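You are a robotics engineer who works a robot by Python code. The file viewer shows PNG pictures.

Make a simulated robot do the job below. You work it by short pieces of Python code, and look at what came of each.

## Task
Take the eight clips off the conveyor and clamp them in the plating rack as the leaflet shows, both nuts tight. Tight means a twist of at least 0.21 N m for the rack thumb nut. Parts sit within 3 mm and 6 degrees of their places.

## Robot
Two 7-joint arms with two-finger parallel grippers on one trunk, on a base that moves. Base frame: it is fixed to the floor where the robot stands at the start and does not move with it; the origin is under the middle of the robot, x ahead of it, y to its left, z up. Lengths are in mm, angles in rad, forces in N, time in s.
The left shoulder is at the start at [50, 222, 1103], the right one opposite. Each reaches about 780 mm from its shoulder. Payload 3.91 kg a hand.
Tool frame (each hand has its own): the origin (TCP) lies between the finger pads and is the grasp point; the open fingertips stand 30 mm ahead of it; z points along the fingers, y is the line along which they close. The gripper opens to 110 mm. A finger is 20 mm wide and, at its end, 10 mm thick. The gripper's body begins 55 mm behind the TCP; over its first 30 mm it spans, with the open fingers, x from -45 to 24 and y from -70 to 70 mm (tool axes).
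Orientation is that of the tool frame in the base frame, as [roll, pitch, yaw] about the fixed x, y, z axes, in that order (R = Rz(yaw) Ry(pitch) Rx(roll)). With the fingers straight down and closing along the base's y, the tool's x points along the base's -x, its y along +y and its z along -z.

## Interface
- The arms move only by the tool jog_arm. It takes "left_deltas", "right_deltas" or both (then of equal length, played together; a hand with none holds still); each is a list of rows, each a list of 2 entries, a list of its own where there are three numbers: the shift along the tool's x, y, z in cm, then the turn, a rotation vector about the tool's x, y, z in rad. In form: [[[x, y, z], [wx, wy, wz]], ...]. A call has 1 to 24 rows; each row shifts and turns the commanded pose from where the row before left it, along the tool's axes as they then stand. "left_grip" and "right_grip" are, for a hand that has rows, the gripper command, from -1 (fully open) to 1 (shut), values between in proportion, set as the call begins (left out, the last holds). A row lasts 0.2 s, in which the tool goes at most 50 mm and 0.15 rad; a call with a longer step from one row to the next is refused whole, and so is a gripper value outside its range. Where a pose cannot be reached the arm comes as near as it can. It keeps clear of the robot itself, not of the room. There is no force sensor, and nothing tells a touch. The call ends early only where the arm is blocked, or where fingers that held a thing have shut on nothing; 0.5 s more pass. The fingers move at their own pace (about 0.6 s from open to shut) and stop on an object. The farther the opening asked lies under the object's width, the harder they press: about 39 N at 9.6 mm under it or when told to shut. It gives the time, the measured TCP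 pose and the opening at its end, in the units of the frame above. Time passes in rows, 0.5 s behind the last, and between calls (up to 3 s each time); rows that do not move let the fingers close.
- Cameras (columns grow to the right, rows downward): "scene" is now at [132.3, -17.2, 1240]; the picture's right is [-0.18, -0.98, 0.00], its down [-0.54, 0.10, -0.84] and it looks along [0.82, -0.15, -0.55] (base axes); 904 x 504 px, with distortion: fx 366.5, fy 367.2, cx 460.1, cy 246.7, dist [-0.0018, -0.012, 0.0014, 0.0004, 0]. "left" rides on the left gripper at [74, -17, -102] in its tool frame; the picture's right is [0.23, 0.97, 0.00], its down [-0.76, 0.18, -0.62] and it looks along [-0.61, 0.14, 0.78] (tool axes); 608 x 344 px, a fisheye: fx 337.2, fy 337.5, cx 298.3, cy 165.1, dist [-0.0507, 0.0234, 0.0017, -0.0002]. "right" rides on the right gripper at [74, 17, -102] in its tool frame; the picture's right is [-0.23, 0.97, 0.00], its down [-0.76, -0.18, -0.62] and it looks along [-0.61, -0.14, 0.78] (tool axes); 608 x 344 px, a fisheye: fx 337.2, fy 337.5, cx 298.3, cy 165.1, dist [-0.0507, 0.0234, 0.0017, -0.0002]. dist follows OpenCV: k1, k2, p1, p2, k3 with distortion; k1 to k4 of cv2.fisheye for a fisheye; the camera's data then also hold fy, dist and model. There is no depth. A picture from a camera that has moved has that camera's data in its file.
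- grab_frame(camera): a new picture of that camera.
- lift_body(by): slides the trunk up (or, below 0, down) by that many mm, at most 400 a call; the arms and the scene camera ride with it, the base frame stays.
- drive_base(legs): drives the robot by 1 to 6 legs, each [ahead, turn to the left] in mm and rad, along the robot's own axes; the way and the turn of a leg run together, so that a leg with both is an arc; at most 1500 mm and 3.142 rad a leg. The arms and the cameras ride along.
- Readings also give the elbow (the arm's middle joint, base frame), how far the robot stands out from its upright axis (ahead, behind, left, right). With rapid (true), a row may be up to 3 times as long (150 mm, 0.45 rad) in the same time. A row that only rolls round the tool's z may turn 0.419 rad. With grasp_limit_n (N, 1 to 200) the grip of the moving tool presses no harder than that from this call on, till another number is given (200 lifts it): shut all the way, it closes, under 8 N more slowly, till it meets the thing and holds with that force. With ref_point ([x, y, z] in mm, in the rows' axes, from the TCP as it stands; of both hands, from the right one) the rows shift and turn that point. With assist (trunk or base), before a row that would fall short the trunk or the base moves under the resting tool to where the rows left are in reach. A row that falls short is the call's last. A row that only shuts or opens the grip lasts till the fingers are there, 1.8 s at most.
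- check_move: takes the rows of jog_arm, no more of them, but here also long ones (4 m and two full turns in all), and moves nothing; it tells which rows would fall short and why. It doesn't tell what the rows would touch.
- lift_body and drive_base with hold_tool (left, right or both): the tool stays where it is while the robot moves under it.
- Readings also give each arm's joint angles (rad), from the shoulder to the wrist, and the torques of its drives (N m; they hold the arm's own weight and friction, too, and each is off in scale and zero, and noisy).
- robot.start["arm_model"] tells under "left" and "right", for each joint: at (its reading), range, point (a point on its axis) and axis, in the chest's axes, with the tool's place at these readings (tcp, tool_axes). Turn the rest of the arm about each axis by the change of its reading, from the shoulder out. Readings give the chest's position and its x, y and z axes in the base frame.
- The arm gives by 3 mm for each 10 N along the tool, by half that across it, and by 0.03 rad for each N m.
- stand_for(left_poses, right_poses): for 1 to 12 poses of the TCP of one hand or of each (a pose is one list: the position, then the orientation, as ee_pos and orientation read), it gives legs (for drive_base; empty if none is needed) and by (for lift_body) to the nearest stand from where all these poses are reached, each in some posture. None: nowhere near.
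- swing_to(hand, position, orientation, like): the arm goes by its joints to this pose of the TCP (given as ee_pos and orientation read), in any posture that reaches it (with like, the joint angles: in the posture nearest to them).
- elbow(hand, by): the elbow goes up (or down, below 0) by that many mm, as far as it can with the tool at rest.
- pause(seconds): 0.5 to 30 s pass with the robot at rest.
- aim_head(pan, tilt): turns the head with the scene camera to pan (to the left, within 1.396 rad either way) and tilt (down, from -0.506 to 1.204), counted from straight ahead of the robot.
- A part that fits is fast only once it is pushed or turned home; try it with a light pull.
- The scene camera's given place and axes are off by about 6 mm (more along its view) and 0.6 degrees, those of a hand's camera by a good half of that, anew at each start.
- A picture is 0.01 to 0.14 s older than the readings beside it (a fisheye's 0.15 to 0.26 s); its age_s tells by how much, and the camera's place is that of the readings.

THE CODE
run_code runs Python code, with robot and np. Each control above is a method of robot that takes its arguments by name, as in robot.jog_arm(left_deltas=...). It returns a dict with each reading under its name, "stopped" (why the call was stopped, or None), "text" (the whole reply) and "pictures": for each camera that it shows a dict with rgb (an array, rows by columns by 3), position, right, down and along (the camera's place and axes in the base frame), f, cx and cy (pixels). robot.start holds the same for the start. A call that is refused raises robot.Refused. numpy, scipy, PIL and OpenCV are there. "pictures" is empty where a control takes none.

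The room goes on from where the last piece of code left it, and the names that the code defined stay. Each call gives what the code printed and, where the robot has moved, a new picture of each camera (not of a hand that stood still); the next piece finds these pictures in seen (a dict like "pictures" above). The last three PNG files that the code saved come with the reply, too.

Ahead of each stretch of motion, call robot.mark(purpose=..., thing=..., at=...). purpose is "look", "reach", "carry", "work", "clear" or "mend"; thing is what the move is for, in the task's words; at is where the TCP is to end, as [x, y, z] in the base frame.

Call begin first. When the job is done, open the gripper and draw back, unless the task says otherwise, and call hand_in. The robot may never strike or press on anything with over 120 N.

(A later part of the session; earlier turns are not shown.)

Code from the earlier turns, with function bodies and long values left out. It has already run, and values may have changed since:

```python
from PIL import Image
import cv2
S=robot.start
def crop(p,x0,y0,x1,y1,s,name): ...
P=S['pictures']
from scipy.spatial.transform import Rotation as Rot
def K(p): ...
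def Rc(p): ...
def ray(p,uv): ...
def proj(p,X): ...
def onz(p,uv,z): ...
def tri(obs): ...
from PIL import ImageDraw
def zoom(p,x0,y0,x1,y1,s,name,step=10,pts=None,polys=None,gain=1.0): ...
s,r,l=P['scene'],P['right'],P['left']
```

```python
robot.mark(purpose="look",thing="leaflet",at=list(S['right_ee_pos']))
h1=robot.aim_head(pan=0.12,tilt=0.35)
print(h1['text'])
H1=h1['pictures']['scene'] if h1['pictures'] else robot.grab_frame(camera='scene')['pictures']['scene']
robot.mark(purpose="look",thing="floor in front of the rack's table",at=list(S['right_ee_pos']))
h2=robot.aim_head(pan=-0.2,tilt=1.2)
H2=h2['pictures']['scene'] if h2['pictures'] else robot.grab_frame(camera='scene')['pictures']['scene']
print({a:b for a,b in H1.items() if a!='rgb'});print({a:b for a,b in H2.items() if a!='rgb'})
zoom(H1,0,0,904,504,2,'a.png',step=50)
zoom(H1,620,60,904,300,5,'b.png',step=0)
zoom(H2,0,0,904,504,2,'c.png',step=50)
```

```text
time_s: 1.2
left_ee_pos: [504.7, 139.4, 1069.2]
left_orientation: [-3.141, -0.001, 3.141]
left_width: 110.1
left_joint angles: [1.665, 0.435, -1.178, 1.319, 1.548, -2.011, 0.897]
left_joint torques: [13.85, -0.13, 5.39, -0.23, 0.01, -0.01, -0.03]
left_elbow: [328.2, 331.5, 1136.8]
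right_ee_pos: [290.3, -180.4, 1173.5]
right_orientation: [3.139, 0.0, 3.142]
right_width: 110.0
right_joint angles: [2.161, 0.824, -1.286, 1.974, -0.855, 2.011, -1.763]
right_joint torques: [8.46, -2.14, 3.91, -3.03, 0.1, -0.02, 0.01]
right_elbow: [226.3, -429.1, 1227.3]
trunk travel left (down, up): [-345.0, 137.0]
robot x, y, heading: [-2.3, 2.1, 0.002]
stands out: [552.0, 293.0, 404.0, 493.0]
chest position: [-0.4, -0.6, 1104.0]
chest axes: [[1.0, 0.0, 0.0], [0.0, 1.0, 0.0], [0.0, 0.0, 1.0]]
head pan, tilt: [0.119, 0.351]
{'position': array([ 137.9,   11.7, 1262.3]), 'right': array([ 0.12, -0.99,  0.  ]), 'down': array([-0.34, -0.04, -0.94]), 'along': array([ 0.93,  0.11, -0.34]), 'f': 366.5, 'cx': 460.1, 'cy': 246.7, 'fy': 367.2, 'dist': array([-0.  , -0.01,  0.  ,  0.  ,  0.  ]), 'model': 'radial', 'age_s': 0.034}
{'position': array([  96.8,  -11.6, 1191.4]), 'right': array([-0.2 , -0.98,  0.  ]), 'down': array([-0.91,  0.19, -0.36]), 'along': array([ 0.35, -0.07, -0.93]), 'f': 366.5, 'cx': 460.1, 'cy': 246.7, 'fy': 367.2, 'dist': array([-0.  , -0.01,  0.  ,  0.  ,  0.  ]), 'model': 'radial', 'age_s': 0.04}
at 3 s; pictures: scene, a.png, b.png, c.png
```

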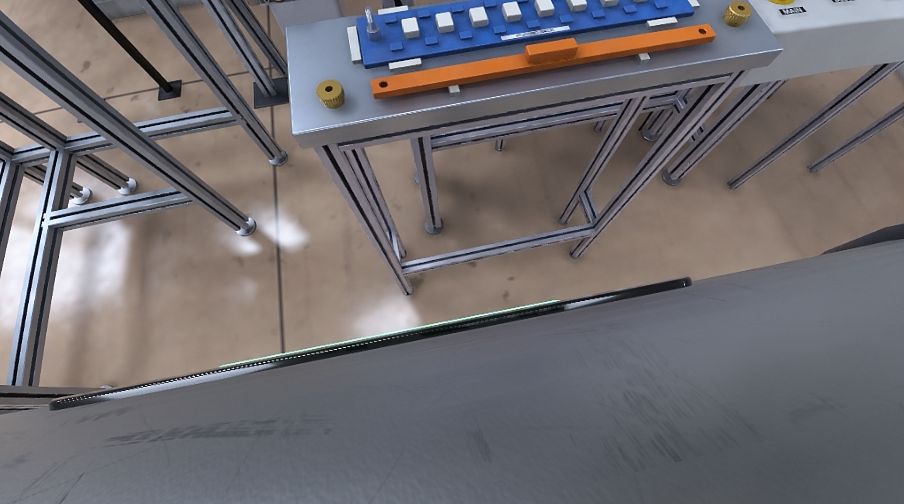

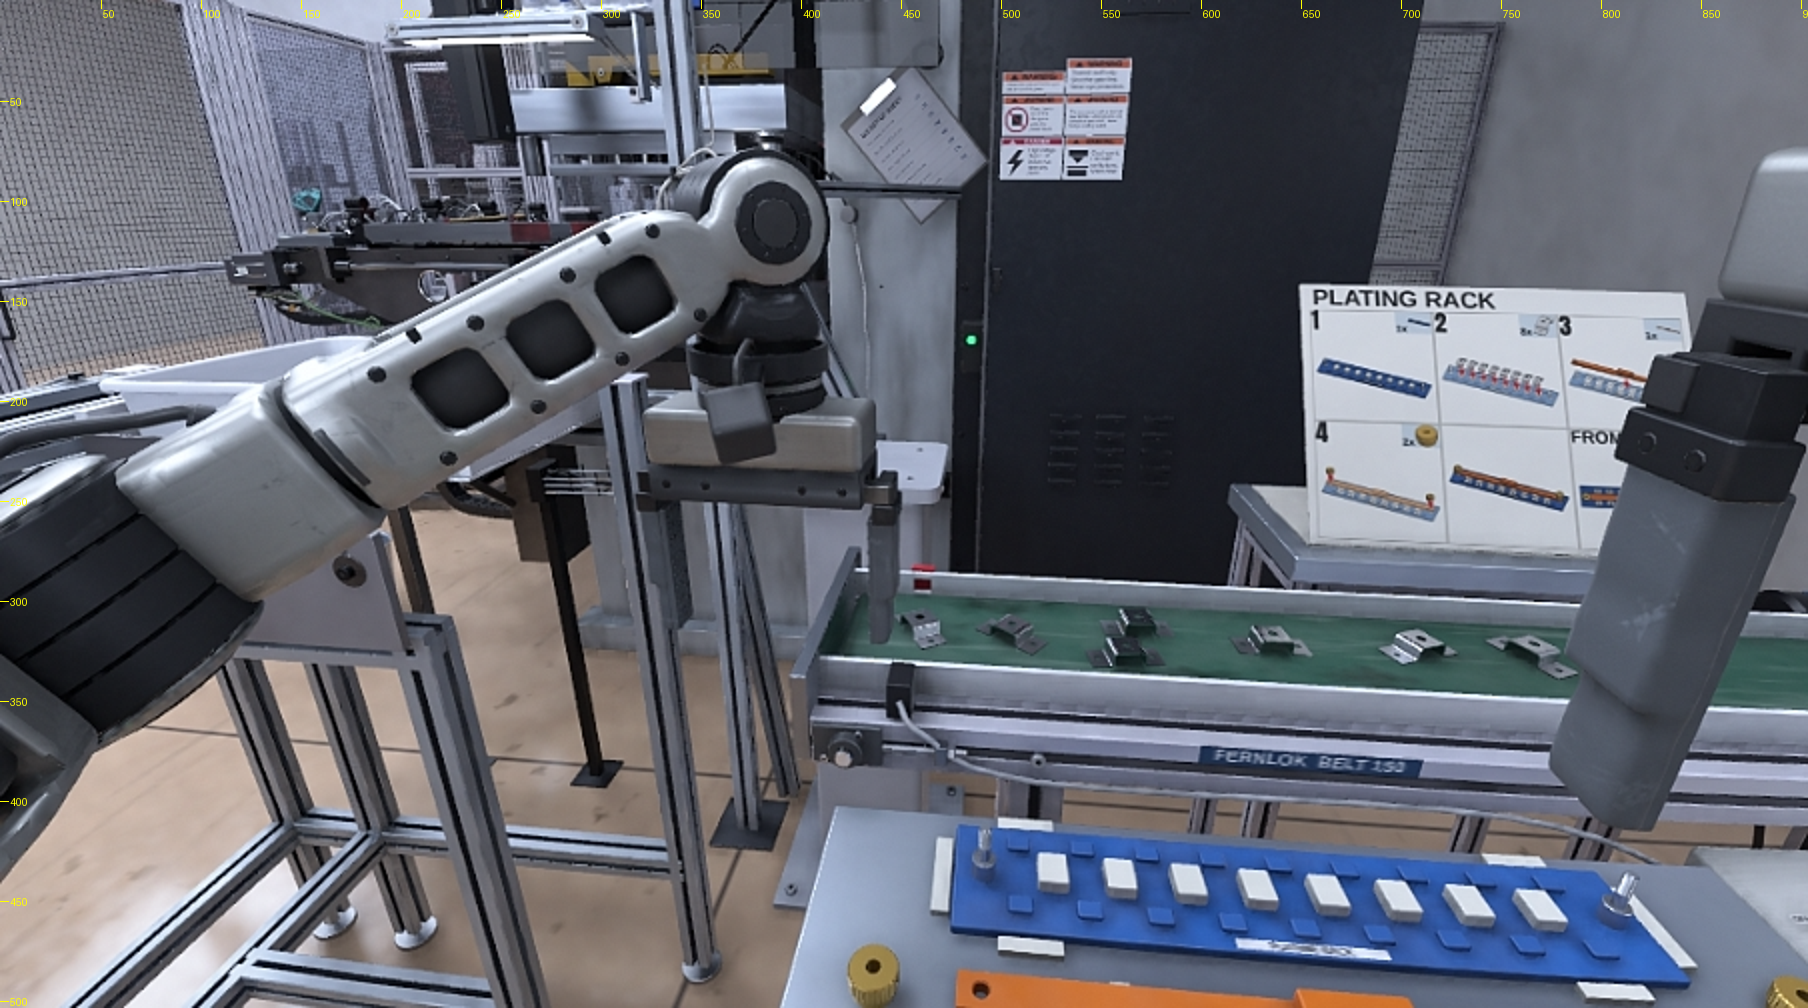

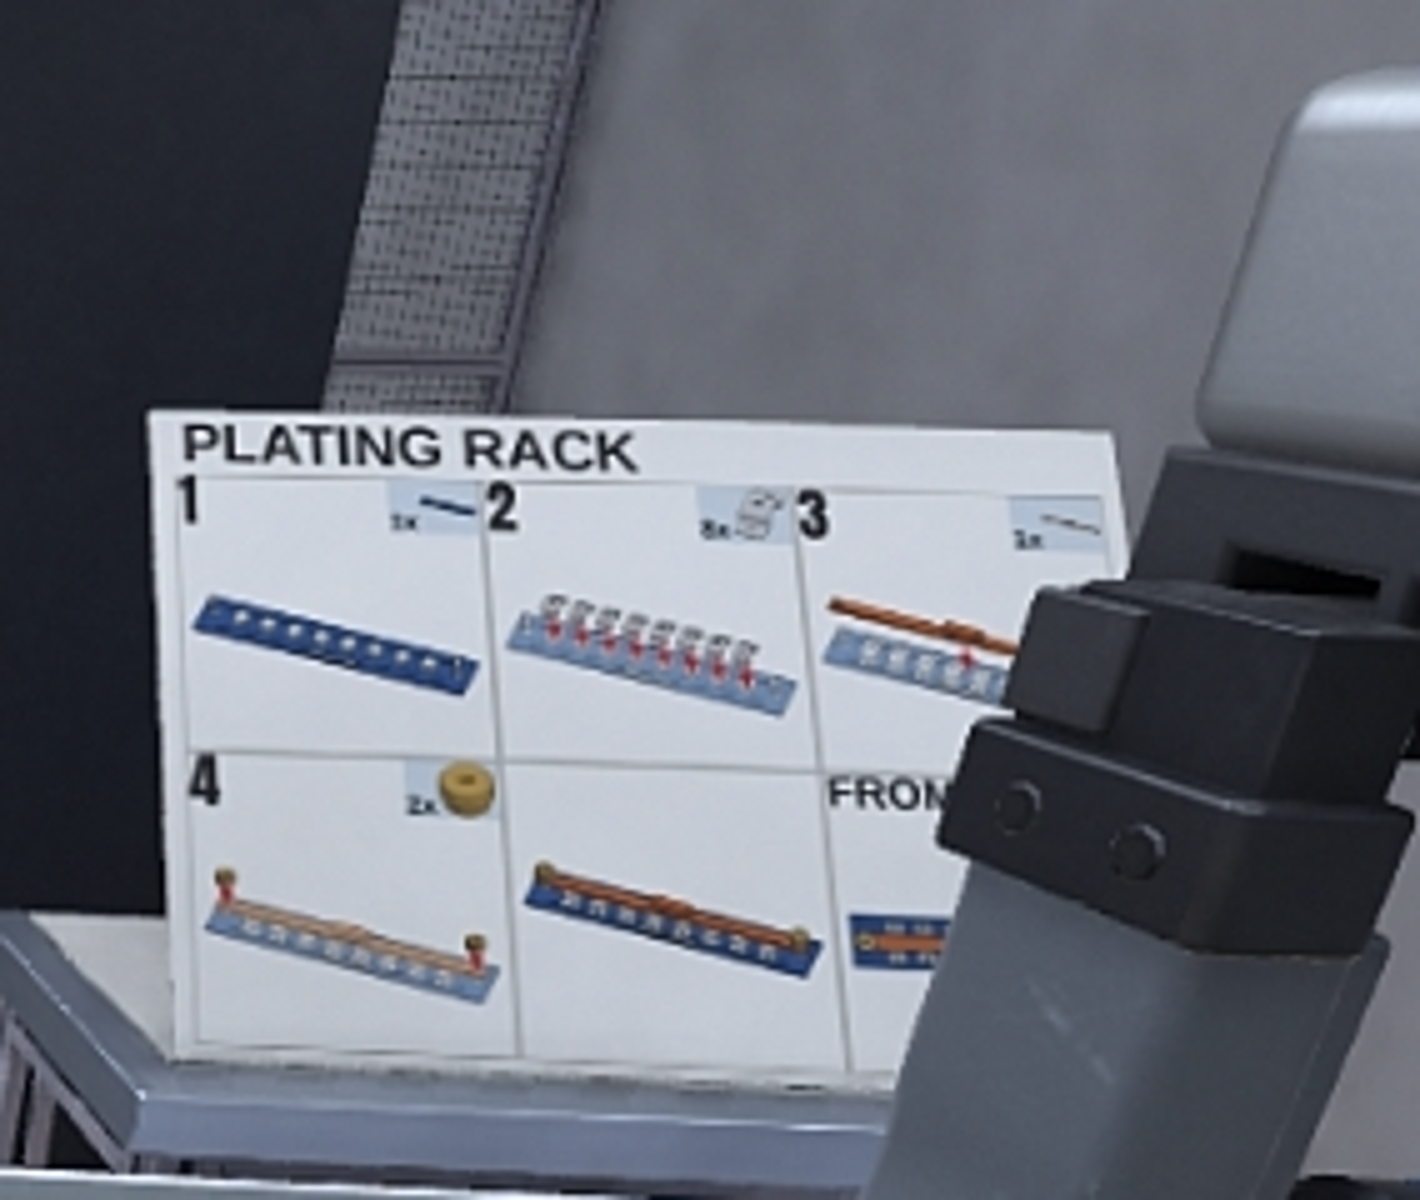

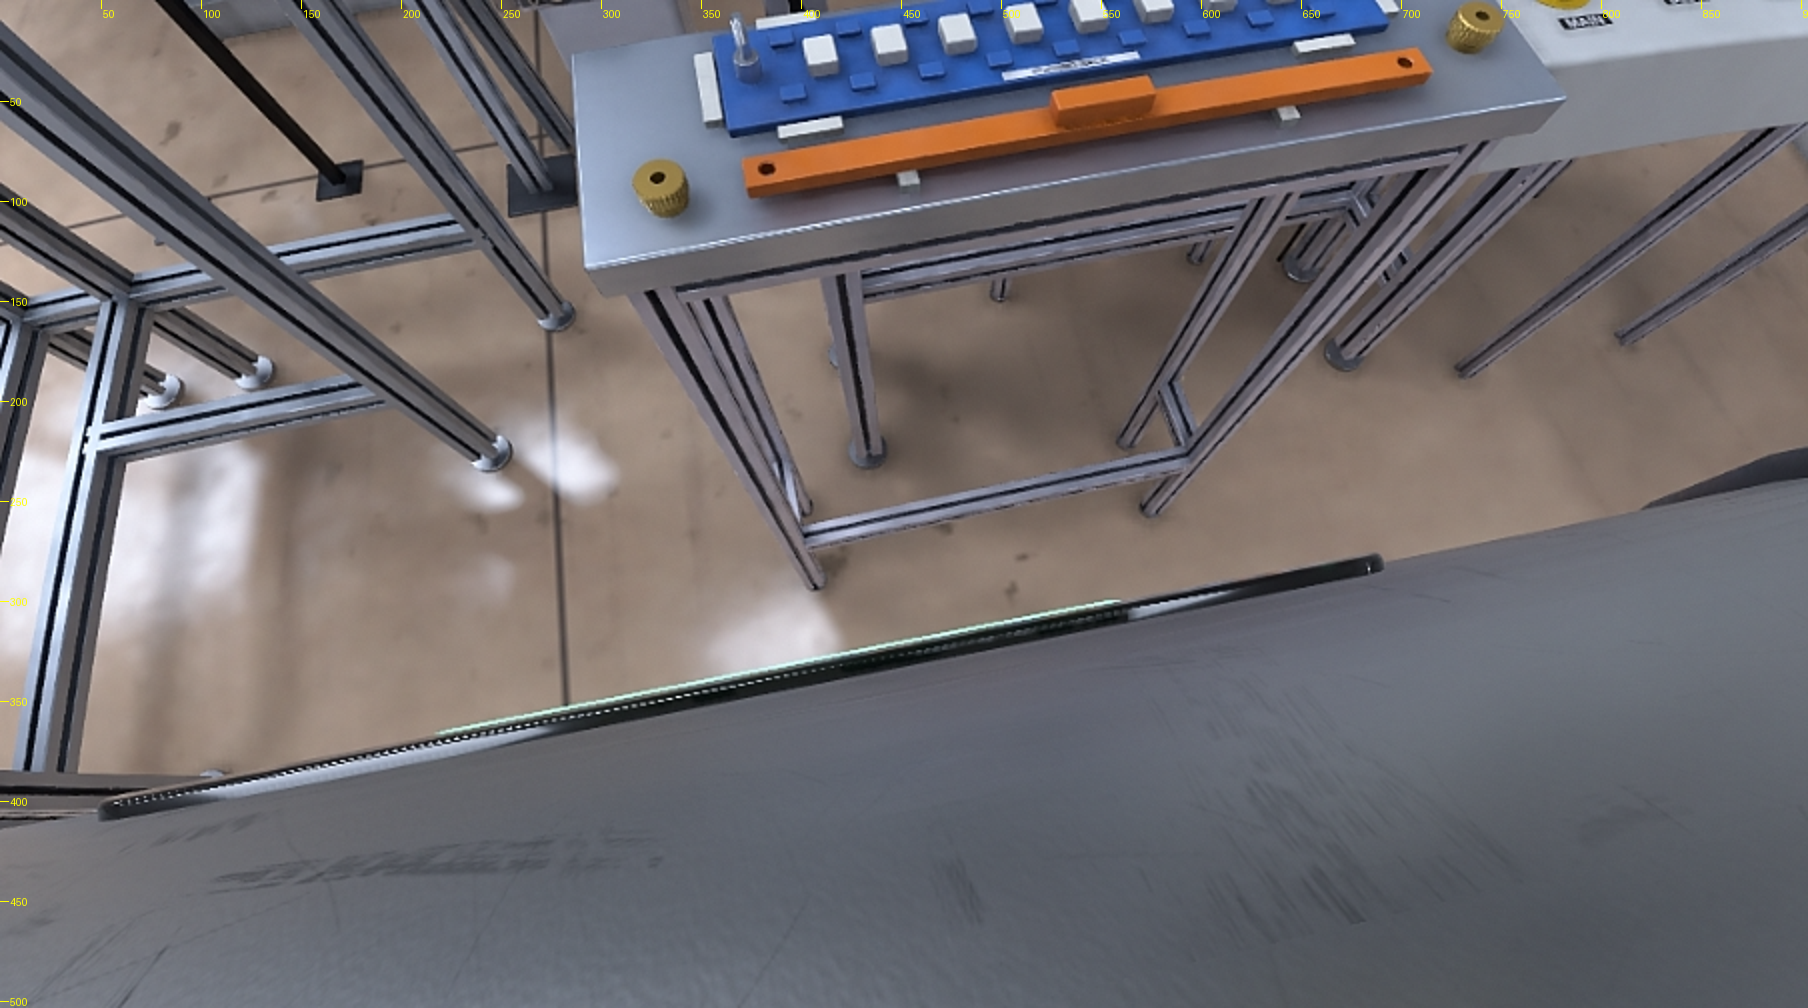

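```python
for n,uv in dict(footL=(408,292),footR=(574.5,256),footL2=(403,255),footR2=(563,221),convL=(433,228),convR=(672,178),panel=(732,187),edge=(460,320),frameL=(245,228),frameL2=(278,159),fr3=(105,388)).items(): print(n,onz(H2,uv,0))
print('table corners',onz(H2,(292,134),838),onz(H2,(782,49),838))
clips_uv=[(342.5,217.7),(390,213.8),(446.2,215),(451.5,201.2),(511.4,200.9),(572.3,194),(661.8,184.9)]
for uv in clips_uv: print(onz(s,uv,911))
print(onz(H1,(766,321),911))
print('left machine',tri([(s,(55,264)),(H1,(226,308))]))
zc=930
def pose(x,y,z,yaw=0): return [x,y,z,np.pi,0,np.pi+yaw]
print(robot.stand_for(left_poses=[pose(760,90,zc),pose(760,-20,zc),pose(720,-100,zc),pose(528,-29,880),pose(452,80,870)],right_poses=[pose(780,-120,zc),pose(762,-236,zc),pose(760,-540,zc),pose(528,-344,880),pose(450,-185,880)]))
print(robot.stand_for(right_poses=[pose(762,-236,zc)]))
print(robot.stand_for(right_poses=[pose(762,-540,zc)]))
```

```text
footL [426.72  98.27   0.  ]
footR [ 438.08 -484.06    0.  ]
footL2 [559.55  95.82   0.  ]
footR2 [ 573.65 -484.99    0.  ]
convL [639.34 -23.45   0.  ]
convR [ 663.74 -942.06    0.  ]
panel [  583.27 -1148.84     0.  ]
edge [301.61 -52.87   0.  ]
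frameL [773.9 634.2   0. ]
frameL2 [1045.71  512.31    0.  ]
fr3 [ 313.41 1061.28    0.  ]
table corners [410.36 126.89 838.  ] [ 423.95 -517.47  838.  ]
[761.87  88.74 911.  ]
[761.04   1.34 911.  ]
[ 736.79 -102.7   911.  ]
[ 792.56 -122.04  911.  ]
[ 771.85 -241.27  911.  ]
[ 780.03 -376.5   911.  ]
[ 788.67 -591.83  911.  ]
[ 772.35 -469.54  911.  ]
left machine (array([797.58, 622.83, 850.26]), [array([-0.1,  0.1]), array([ 0.1, -0.1])])
{'stopped': None, 'text': 'legs: None\nby: None', 'legs': None, 'by': None, 'pictures': {}}
{'stopped': None, 'text': 'legs: [[0.0, -1.107], [167.7, 0.0], [0.0, 2.154]]\nby: 0.0', 'legs': [[0.0, -1.107], [167.7, 0.0], [0.0, 2.154]], 'by': 0.0, 'pictures': {}}
{'stopped': None, 'text': 'legs: [[0.0, -1.405], [456.2, 0.0], [0.0, 2.452]]\nby: 0.0', 'legs': [[0.0, -1.405], [456.2, 0.0], [0.0, 2.452]], 'by': 0.0, 'pictures': {}}
at 3 s; pictures: scene
```

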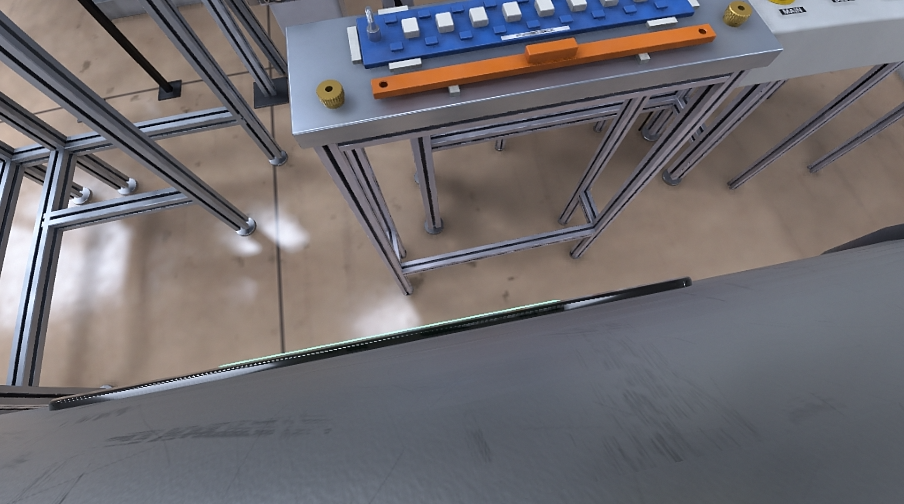

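```python
AM=S['arm_model']
def fk(h,q):
    m=AM[h]; R=np.eye(3); t=np.zeros(3); pts=[]
    for i in range(7):
        a=np.array(m['axis'][i]);a=a/np.linalg.norm(a);p=np.array(m['point'][i])
        pts.append(R@p+t)
        Ri=Rot.from_rotvec(a*(q[i]-m['at'][i])).as_matrix()
        t=R@(p-Ri@p)+t; R=R@Ri
    return R@np.array(m['tcp'])+t, R@np.array(m['tool_axes']).T, np.array(pts)
print(fk('left',np.zeros(7)));print(fk('right',np.zeros(7)))
def endof(legs):
    x=y=th=0
    for a,t in legs:
        if abs(t)<1e-9: x+=a*np.cos(th);y+=a*np.sin(th)
        else: x+=a/t*(np.sin(th+t)-np.sin(th)); y+=-a/t*(np.cos(th+t)-np.cos(th)); th+=t
    return np.array([x,y,th])
import time
for X in (600,640,680,700,720,740,760):
    t0=time.time()
    a=robot.stand_for(left_poses=[pose(X,37,zc)],right_poses=[pose(X,-407,zc)])
    print(X,a['legs'] and endof(a['legs']),a['by'],round(time.time()-t0,1))
```

```text
(array([  49.84,  222.26, -775.69]), array([[-1., -0., -0.],
       [-0.,  1., -0.],
       [ 0., -0., -1.]]), array([[  50.  ,  157.8 ,    0.  ],
       [  50.  ,  222.2 ,    0.  ],
       [  50.01,  222.25,  -89.31],
       [  69.95,  222.2 , -297.63],
       [  49.99,  222.22, -389.83],
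       [  49.9 ,  222.23, -585.69],
       [  49.9 ,  222.25, -640.69]]))
(array([  50.07, -222.19, -775.67]), array([[-1., -0., -0.],
       [-0.,  1., -0.],
       [ 0., -0., -1.]]), array([[  50.  , -157.8 ,    0.  ],
       [  50.  , -222.2 ,    0.  ],
       [  50.04, -222.24,  -89.29],
       [  70.03, -222.2 , -297.63],
       [  49.99, -222.16, -389.79],
       [  49.97, -222.21, -585.66],
       [  50.  , -222.21, -640.66]]))
600 [  75.02 -149.98    0.  ] 0.0 0.4
640 [  75.02 -149.98    0.  ] 0.0 0.5
680 [  75.02 -149.98    0.  ] 0.0 0.4
700 None None 0.4
720 None None 0.4
740 None None 0.4
760 None None 0.4
at 3 s; pictures: scene
```

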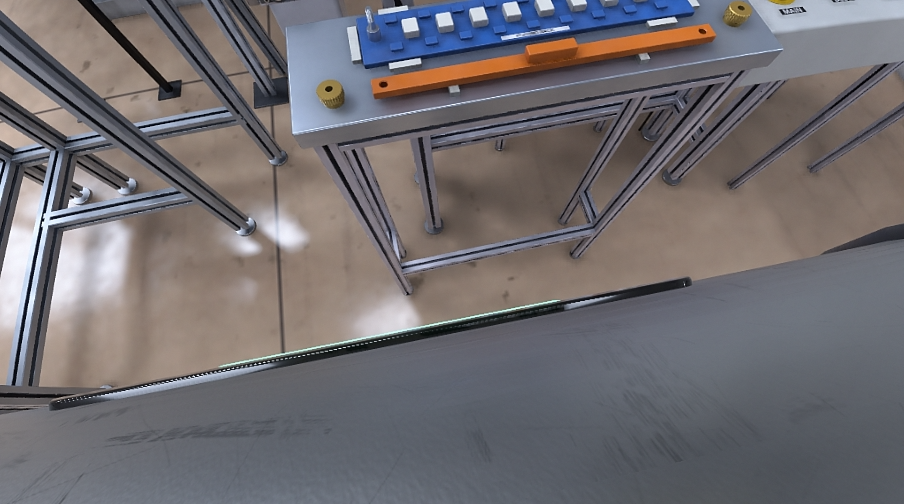

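```python
def probe(x,y,th):
    c,s_=np.cos(th),np.sin(th); W=lambda a,b:(x+c*a-s_*b,y+s_*a+c*b)
    L=[pose(*W(50+555*np.cos(a),222+555*np.sin(a)),zc,th+a) for a in (0,0.8,1.5,-0.3)]
    Rr=[pose(*W(50+555*np.cos(a),-222+555*np.sin(a)),zc,th+a) for a in (0,-0.8,-1.5,0.3)]
    a=robot.stand_for(left_poses=L,right_poses=Rr)
    return a['legs'] and endof(a['legs'])
for th in (-1.571,-1.309,-1.047,-0.785,-0.524,-0.262,0,0.524,0.785,1.047): print(th,probe(75,-300,th))
robot.mark(purpose="look",thing="free room to the right",at=list(S['right_ee_pos']))
H3=robot.aim_head(pan=-1.35,tilt=0.45)['pictures']['scene']
```

```text
-1.571 [  74.77 -375.02   -1.57]
-1.309 None
-1.047 [  74.94 -299.98   -1.05]
-0.785 None
-0.524 [  74.94 -299.98   -0.52]
-0.262 [  74.94 -299.98   -0.26]
0 [  74.94 -299.98    0.  ]
0.524 [  74.94 -299.98    0.52]
0.785 None
1.047 [  74.94 -299.98    1.05]
Traceback (most recent call last):
  File "code7", line 10, in <module>
    H3=robot.aim_head(pan=-1.35,tilt=0.45)['pictures']['scene']
       ~~~~~~~~~~~~~~~~~~~~~~~~~~~~~~~~~~~~~~~~~~~~~~~^^^^^^^^^
KeyError: 'scene'
at 5 s; pictures: scene
```

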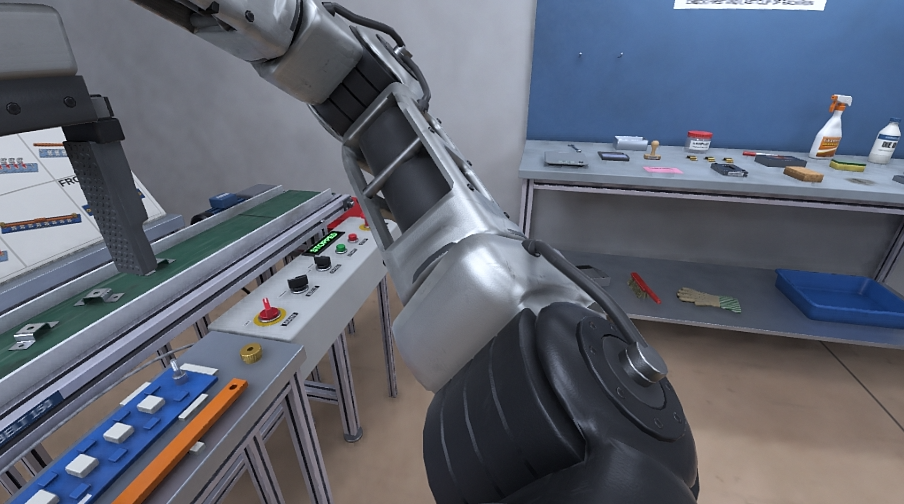

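```python
H3=seen['scene']
zoom(H1,440,290,800,350,5,'a.png')
zoom(H1,410,400,904,504,3.7,'b.png')
zoom(H3,0,240,320,504,5,'c.png')
```

```text
at 5 s; pictures: a.png, b.png, c.png
```

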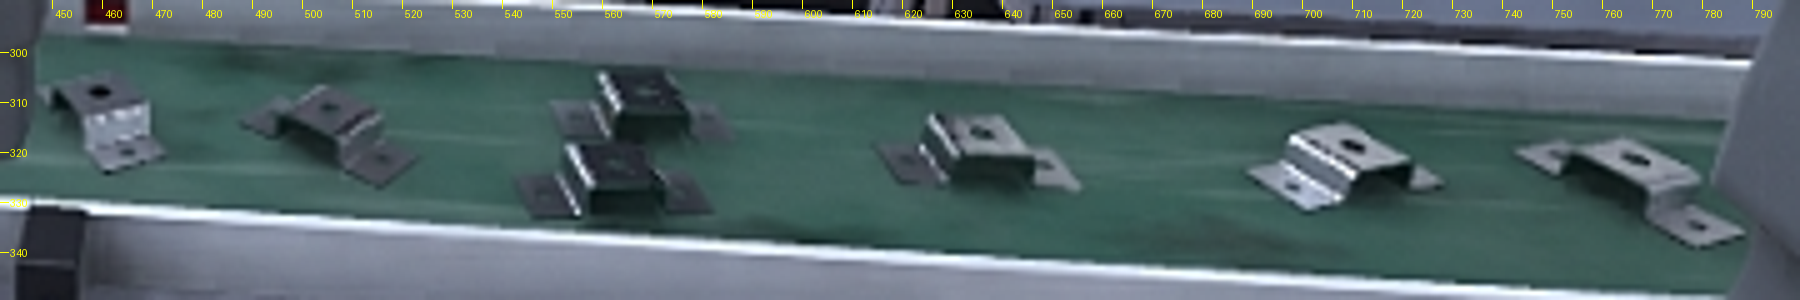

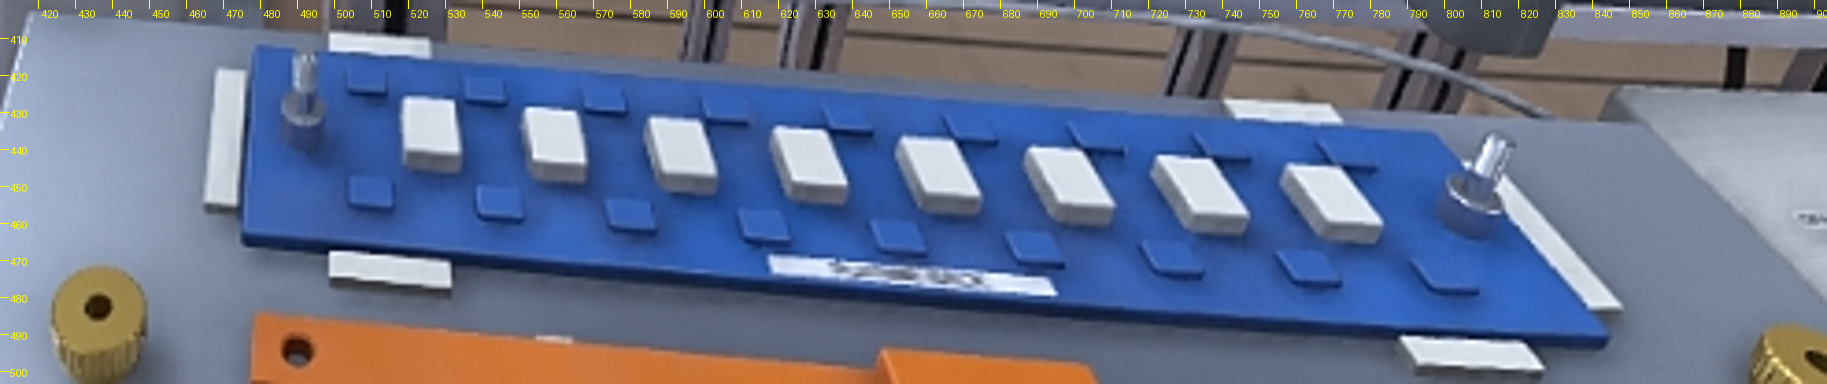

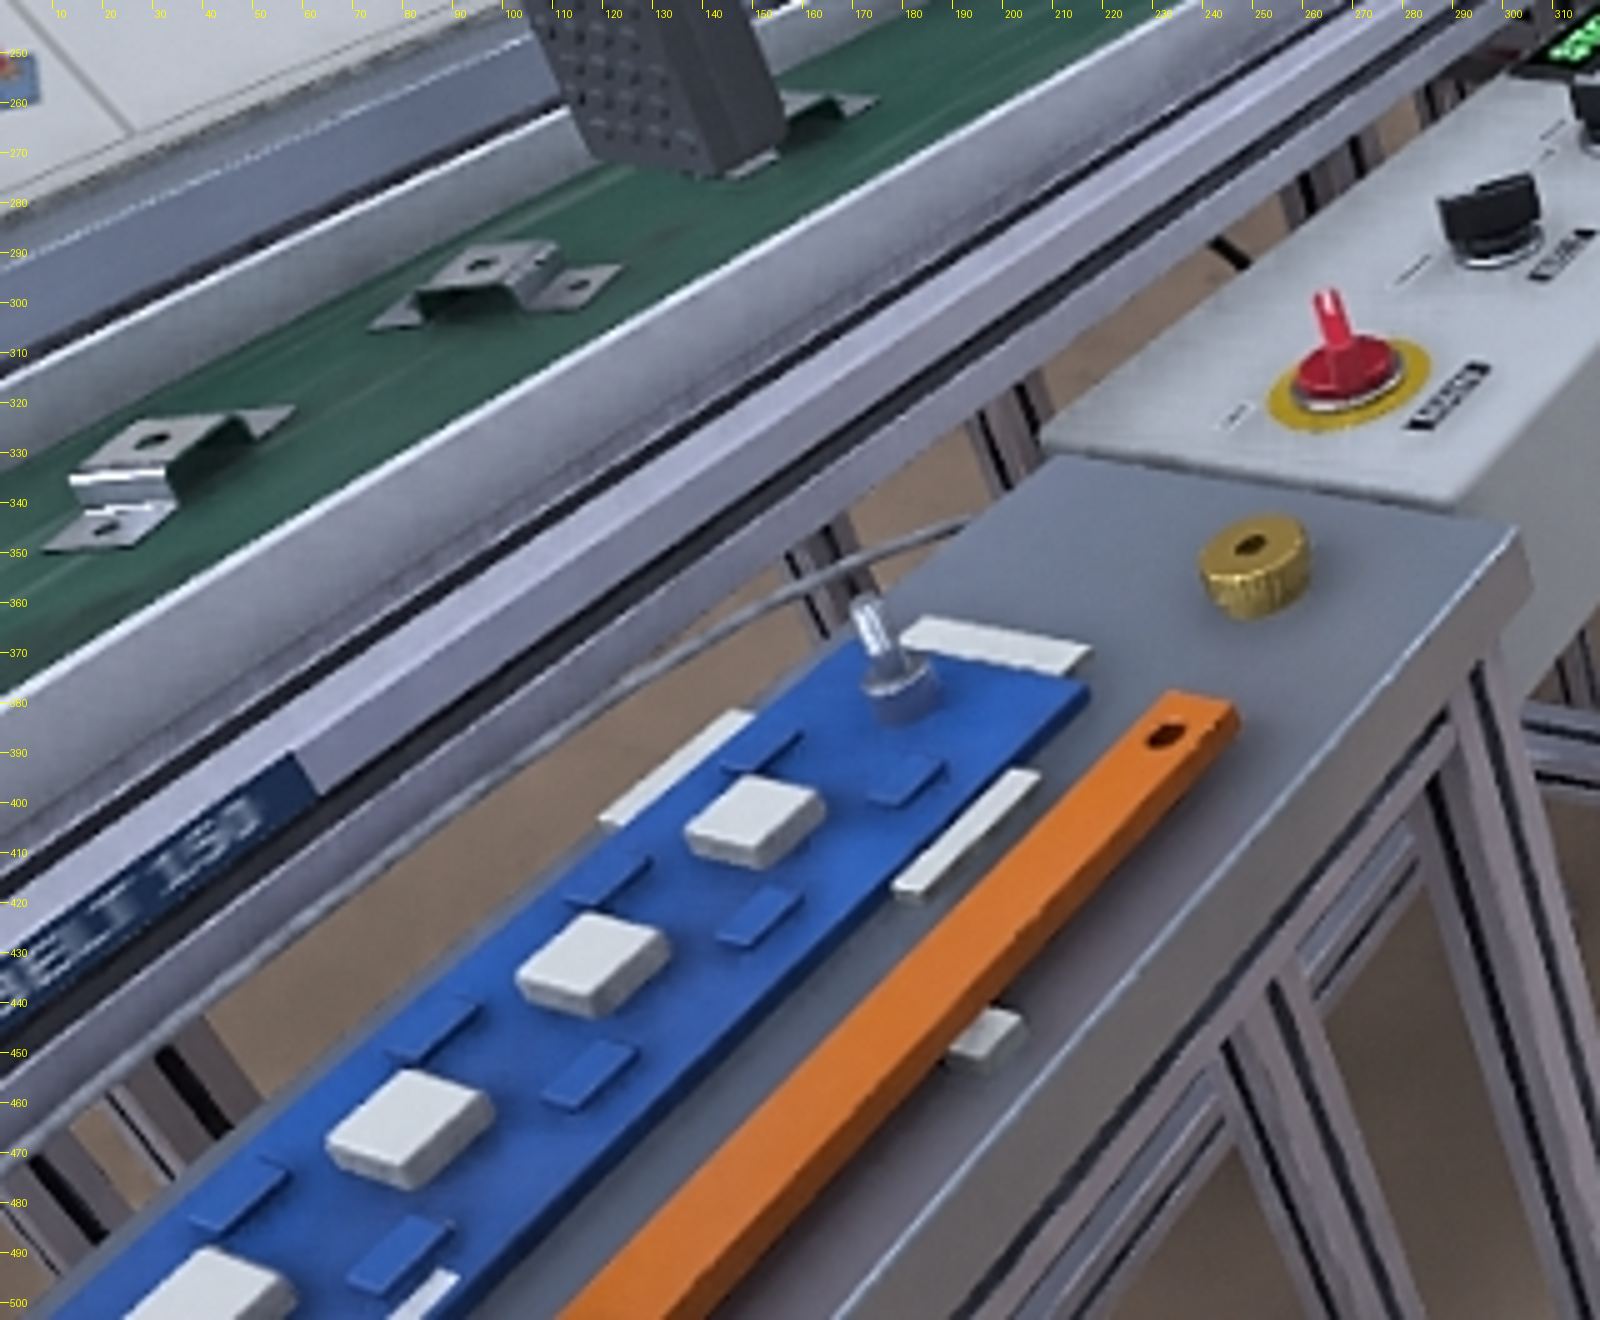

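```python
PICS={};PAR={};PRI={};OBS={}
def par(n,v,sig):
    v=np.atleast_1d(np.array(v,float)); PAR[n]=v.copy(); PRI[n]=(v.copy(),np.ones_like(v)*np.array(sig,float))
par('m_scene',np.zeros(6),[4,4,7,.008,.008,.008]);par('m_left',np.zeros(6),[2.3,2.3,4,.005,.005,.005]);par('m_right',np.zeros(6),[2.3,2.3,4,.005,.005,.005])
def addpic(n,cam,p,rd=None):
    PICS[n]=(cam,p,rd); par('n_'+n,np.zeros(6),[.3,.3,.3,.001,.001,.001]); return n
def cp(n,V=None):
    V=PAR if V is None else V
    cam,p,_=PICS[n]; m=V['m_'+cam]+V['n_'+n]
    if '_R' not in p: p['_R']=Rc(p)
    R=p['_R']; q=dict(p); q['position']=p['position']+m[:3]@R
    R2=Rot.from_rotvec(m[3:]).as_matrix()@R; q['right'],q['down'],q['along']=R2; return q
class Rec(dict):
    def __init__(s,d): super().__init__(d); s.used=set()
    def __getitem__(s,k): s.used.add(k); return dict.__getitem__(s,k)
def obs_pt(pic,name,uv,fn=None,sig=0.5):
    uv=np.array(uv,float)
    if fn is None: fn=lambda V:V[name]
    OBS[(pic,name)]=lambda V:((proj(cp(pic,V),fn(V))-uv)/sig).ravel()
def solve(keys=None,free=None,it=6,hub=2.0,verbose=False):
    keys=list(OBS) if keys is None else keys
    used={}
    for k in keys:
        r_=Rec(PAR);OBS[k](r_);used[k]=[u for u in r_.used if free is None or u in free]
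    names=sorted({u for k in keys for u in used[k]});off={};N=0
    for n in names: off[n]=N;N+=len(PAR[n])
    for _ in range(it):
        H=np.zeros((N,N));g=np.zeros(N)
        for n in names:
            i=np.arange(len(PAR[n]))+off[n];m,sg=PRI[n];H[i,i]+=1/sg**2;g[i]+=(PAR[n]-m)/sg**2
        for k in keys:
            if not used[k]: continue
            f=OBS[k];r0=f(PAR);J=[];idx=[]
            for n in used[k]:
                for j in range(len(PAR[n])):
                    e=1e-5;PAR[n][j]+=e;J.append((f(PAR)-r0)/e);PAR[n][j]-=e;idx.append(off[n]+j)
            J=np.array(J).T;w=np.where(abs(r0)<hub,1,hub/np.maximum(abs(r0),1e-9))
            H[np.ix_(idx,idx)]+=J.T@(J*w[:,None]);g[idx]+=J.T@(w*r0)
        d=-np.linalg.solve(H,g)
        for n in names: PAR[n]+=d[off[n]:off[n]+len(PAR[n])]
    sd=np.sqrt(np.diag(np.linalg.inv(H)))
    return {n:sd[off[n]:off[n]+len(PAR[n])] for n in names}
for n,c,p in (('s0','scene',s),('h1','scene',H1),('h2','scene',H2),('h3','scene',H3),('l0','left',l),('r0','right',r)): addpic(n,c,p)
# rack: centre x,y, saddle top z, yaw, pitch
par('rack',[532,-186,857,0.02,45],[30,30,30,.1,3])
def Rz(a): c,s_=np.cos(a),np.sin(a); return np.array([[c,-s_,0],[s_,c,0],[0,0,1]])
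def rackpt(V,loc): k=V['rack']; return np.array(loc,float)@Rz(k[3]).T+k[:3]
def sad(V,i): return rackpt(V,[0,(4.5-i)*V['rack'][4],0])
par('zclip',911,30)
for i,(x,y,a) in enumerate([(762,89,-1),(761,1,-.6),(737,-103,.1),(793,-122,.1),(772,-241,0),(780,-376,.3),(772,-470,-.7),(789,-592,0)],1): par(f'clip{i}',[x,y,a],[40,40,1])
clipc=lambda i:(lambda V:np.r_[V[f'clip{i}'][:2],V['zclip']])
for i,uv in zip((1,2,3,4,5,6,8),clips_uv): obs_pt('s0',f'c{i}',uv,clipc(i))
for i,uv in enumerate([(459.3,307.9),(505.3,311),(562.7,322.3),(568.2,307.7),(636,316),(710,318.7),(766.8,321.3)],1): obs_pt('h1',f'c{i}',uv,clipc(i))
obs_pt('h3','c6',(29.9,327.4),clipc(6));obs_pt('h3','c7',(95.5,292.4),clipc(7));obs_pt('l0','c5',(12.2,180.5),clipc(5))
sf=lambda i:(lambda V:sad(V,i))
for pic,d in dict(s0={1:(420.2,318.4),2:(450.2,314.3),3:(479.4,310),4:(507.7,306),5:(535.3,302),6:(562,298.2),7:(588.4,294.3),8:(613.8,290.8)},
  l0={1:(133.2,14.6),2:(98.5,13.2),3:(67,13.8),4:(39.5,14.5),5:(15.3,15.3)},
  r0={2:(400.3,142.3),3:(373.3,147.8),4:(345.6,153.6),5:(318,159),6:(291,164.7),7:(264.6,169.8),8:(239.2,175)},
  h1={1:(525.8,433.7),2:(559.1,436.5),3:(593.4,439.3),4:(628,441.8),5:(662.7,444.6),6:(697.8,447.4),7:(733.5,450),8:(769.2,452.3)},
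  h3={8:(150,402.3),7:(117.6,430.6),6:(81,463.3)}).items():
    for i,uv in d.items(): obs_pt(pic,f's{i}',uv,sf(i))
par('nutL',[452,80,855],40);par('nutR',[470,-470,855],40);par('holeL',[445,15,852],40);par('holeR',[452,-392,852],40)
for pic,n,uv in [('s0','nutL',(338.4,378.2)),('r0','nutL',(488.2,80.7)),('h1','nutL',(436,482.5)),('h2','nutL',(328.3,88.3)),('s0','nutR',(705.2,305.7)),('h3','nutR',(249.5,348.5)),('h2','nutR',(740.5,7.8)),
  ('s0','holeL',(390.8,374.8)),('r0','holeL',(452,81.8)),('h1','holeL',(489.8,494.7)),('h2','holeL',(383,84)),('s0','holeR',(677.7,327)),('r0','holeR',(192.7,138.2)),('h3','holeR',(232.5,386.5)),('h2','holeR',(702,31))]: obs_pt(pic,n,uv)
OBS['lev']=lambda V:np.array([V['nutL'][2]-V['nutR'][2],V['holeL'][2]-V['holeR'][2]])/0.2
sd=solve()
np.set_printoptions(precision=3)
def report(sd,skip='n_'):
    for n in sd:
        if not n.startswith(skip): print(n,PAR[n],'+-',sd[n])
report(sd)
print({k:np.round(f(PAR),1).tolist() for k,f in OBS.items() if abs(f(PAR)).max()>1.5})
print(onz(cp('s0'),[(351,228.7),(402.6,222.8),(433.6,223.7),(459,219),(439.5,209.2),(463.3,205.8)],PAR['zclip'][0]-13))
print('feet',onz(cp('h2'),[(408,294),(574.5,258)],0))
```

```text
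clip1 [746.749  87.956  -1.   ] +- [5.264 1.739 1.   ]
clip2 [746.938   2.672  -0.6  ] +- [5.257 1.58  1.   ]
clip3 [723.173 -98.216   0.1  ] +- [5.068 1.702 1.   ]
clip4 [ 776.715 -115.899    0.1  ] +- [5.495 1.848 1.   ]
clip5 [ 760.48  -232.819    0.   ] +- [5.274 2.447 1.   ]
clip6 [ 770.09  -364.398    0.3  ] +- [5.423 3.17  1.   ]
clip7 [ 773.217 -461.237   -0.7  ] +- [5.497 3.88  1.   ]
clip8 [ 779.692 -573.767    0.   ] +- [6.    5.156 1.   ]
holeL [437.694  13.383 853.828] +- [2.789 1.12  3.419]
holeR [ 448.72  -388.412  853.835] +- [2.945 2.973 3.418]
m_left [-1.666  1.274  1.994  0.005  0.002 -0.002] +- [1.474 1.901 2.914 0.004 0.004 0.003]
m_right [-0.856 -2.132 -0.917 -0.005  0.002  0.003] +- [1.82  1.809 1.694 0.004 0.004 0.002]
m_scene [ 0.132 -0.146  8.959  0.008  0.004  0.007] +- [1.075 1.166 1.118 0.002 0.002 0.001]
nutL [443.608  76.296 854.199] +- [3.013 1.276 3.597]
nutR [ 480.079 -458.05   854.202] +- [3.468 3.822 3.597]
rack [ 533.593 -185.518  851.911    0.027   44.383] +- [3.254 1.651 3.255 0.002 0.309]
zclip [910.786] +- [3.384]
{}
[[ 726.974   73.57   897.786]
 [ 732.392  -18.2    897.786]
 [ 719.473  -73.866  897.786]
 [ 728.769 -122.647  897.786]
 [ 773.506  -91.754  897.786]
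 [ 779.769 -140.274  897.786]]
feet [[ 411.156  103.208    0.   ]
 [ 426.537 -472.156    0.   ]]
at 5 s; pictures: none, as the robot has not moved
```

```python
robot.mark(purpose="reach",thing="clips on the conveyor",at=[555,-470,1069])
rd=robot.drive_base(legs=[[0,-1.322],[284,0],[0,0.672]])
print(rd['text'])
rd=robot.aim_head(pan=0.80,tilt=0.68)
```

```text
time_s: 11.8
left_ee_pos: [544.4, -480.1, 1068.2]
left_orientation: [-3.142, 0.0, 2.479]
left_width: 110.1
left_joint angles: [1.663, 0.433, -1.178, 1.319, 1.546, -2.011, 0.897]
left_joint torques: [14.2, -0.26, 5.24, -0.66, -0.02, -0.05, 0.0]
left_elbow: [523.4, -224.1, 1136.9]
right_ee_pos: [180.7, -599.2, 1172.8]
right_orientation: [3.142, -0.001, 2.476]
right_width: 110.0
right_joint angles: [2.159, 0.822, -1.286, 1.974, -0.857, 2.011, -1.761]
right_joint torques: [8.71, -1.63, 4.08, -2.82, 0.11, -0.08, -0.02]
right_elbow: [-21.7, -752.5, 1228.5]
trunk travel left (down, up): [-345.0, 137.0]
robot x, y, heading: [63.5, -279.6, -0.665]
stands out: [552.0, 293.0, 403.0, 493.0]
chest position: [62.9, -278.9, 1104.0]
chest axes: [[0.7874, -0.6165, 0.0], [0.6165, 0.7874, 0.0002], [-0.0001, -0.0002, 1.0]]
head pan, tilt: [-1.349, 0.45]
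at 14 s; pictures: scene, right, left
```

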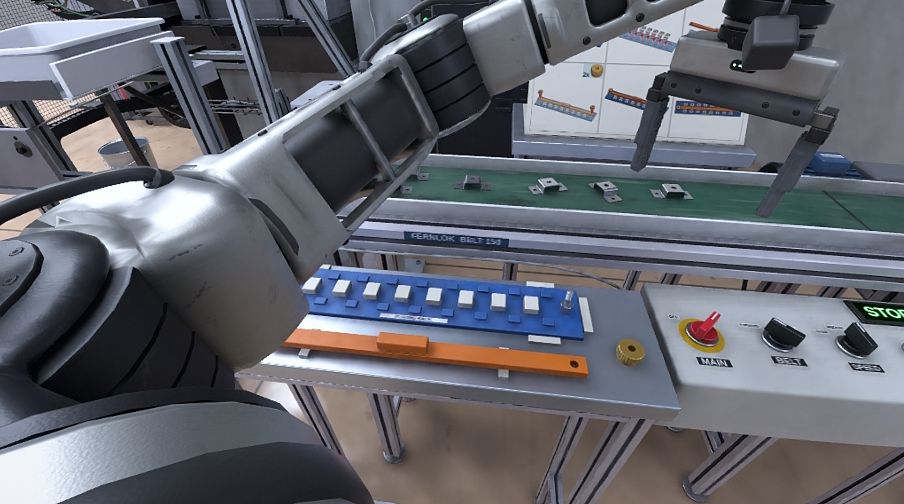

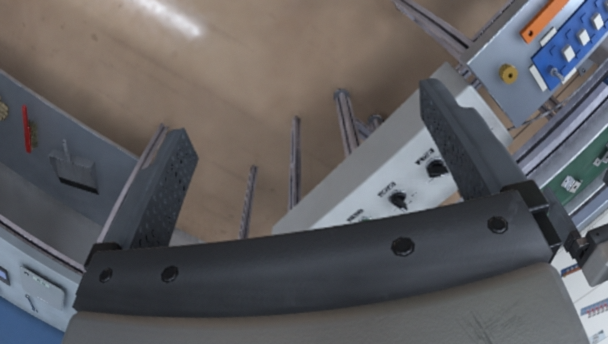

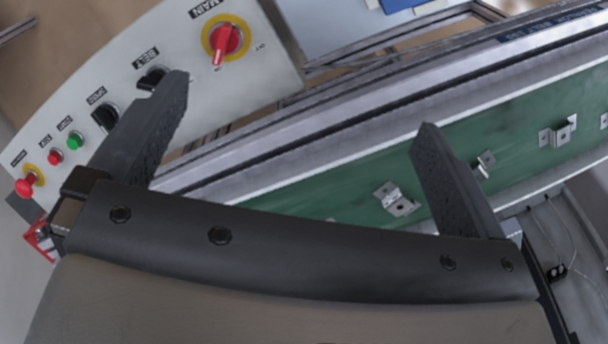

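```python
addpic('s1','scene',seen['scene'],rd);addpic('l1','left',seen['left'],rd);addpic('r1','right',seen['right'],rd)
def landmarks(): return np.array([sad(PAR,i) for i in range(1,9)]+[clipc(i)(PAR) for i in range(1,9)]+[PAR[n] for n in ('nutL','nutR','holeL','holeR')])
zoom(cp('s1'),290,165,700,385,4.4,'a.png',pts=proj(cp('s1'),landmarks()))
zoom(cp('l1'),360,100,608,230,7,'b.png',pts=proj(cp('l1'),landmarks()))
A=zoom(cp('r1'),490,0,608,200,5,None,pts=proj(cp('r1'),landmarks()));B=zoom(cp('s1'),590,15,750,140,8,None,step=0)
def hcat(ims,name):
    W=sum(i.width for i in ims);Hh=max(i.height for i in ims);o=Image.new('RGB',(W,Hh));x=0
    for i in ims: o.paste(i,(x,0));x+=i.width
    if name:o.save(name)
    return o
hcat([A,B],'c.png')
print(proj(cp('s1'),landmarks()))
```

```text
[[313.161 283.197]
 [343.018 285.836]
 [373.363 288.519]
 [404.194 291.248]
 [435.514 294.025]
 [467.33  296.852]
 [499.649 299.729]
 [532.479 302.657]
 [297.616 169.375]
 [342.236 172.553]
 [392.915 183.219]
 [410.669 169.374]
 [473.41  178.352]
 [549.475 181.227]
 [606.864 184.578]
 [674.693 187.819]
 [204.816 320.383]
 [632.08  348.118]
 [247.119 330.131]
 [575.086 363.738]]
at 14 s; pictures: a.png, b.png, c.png
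```

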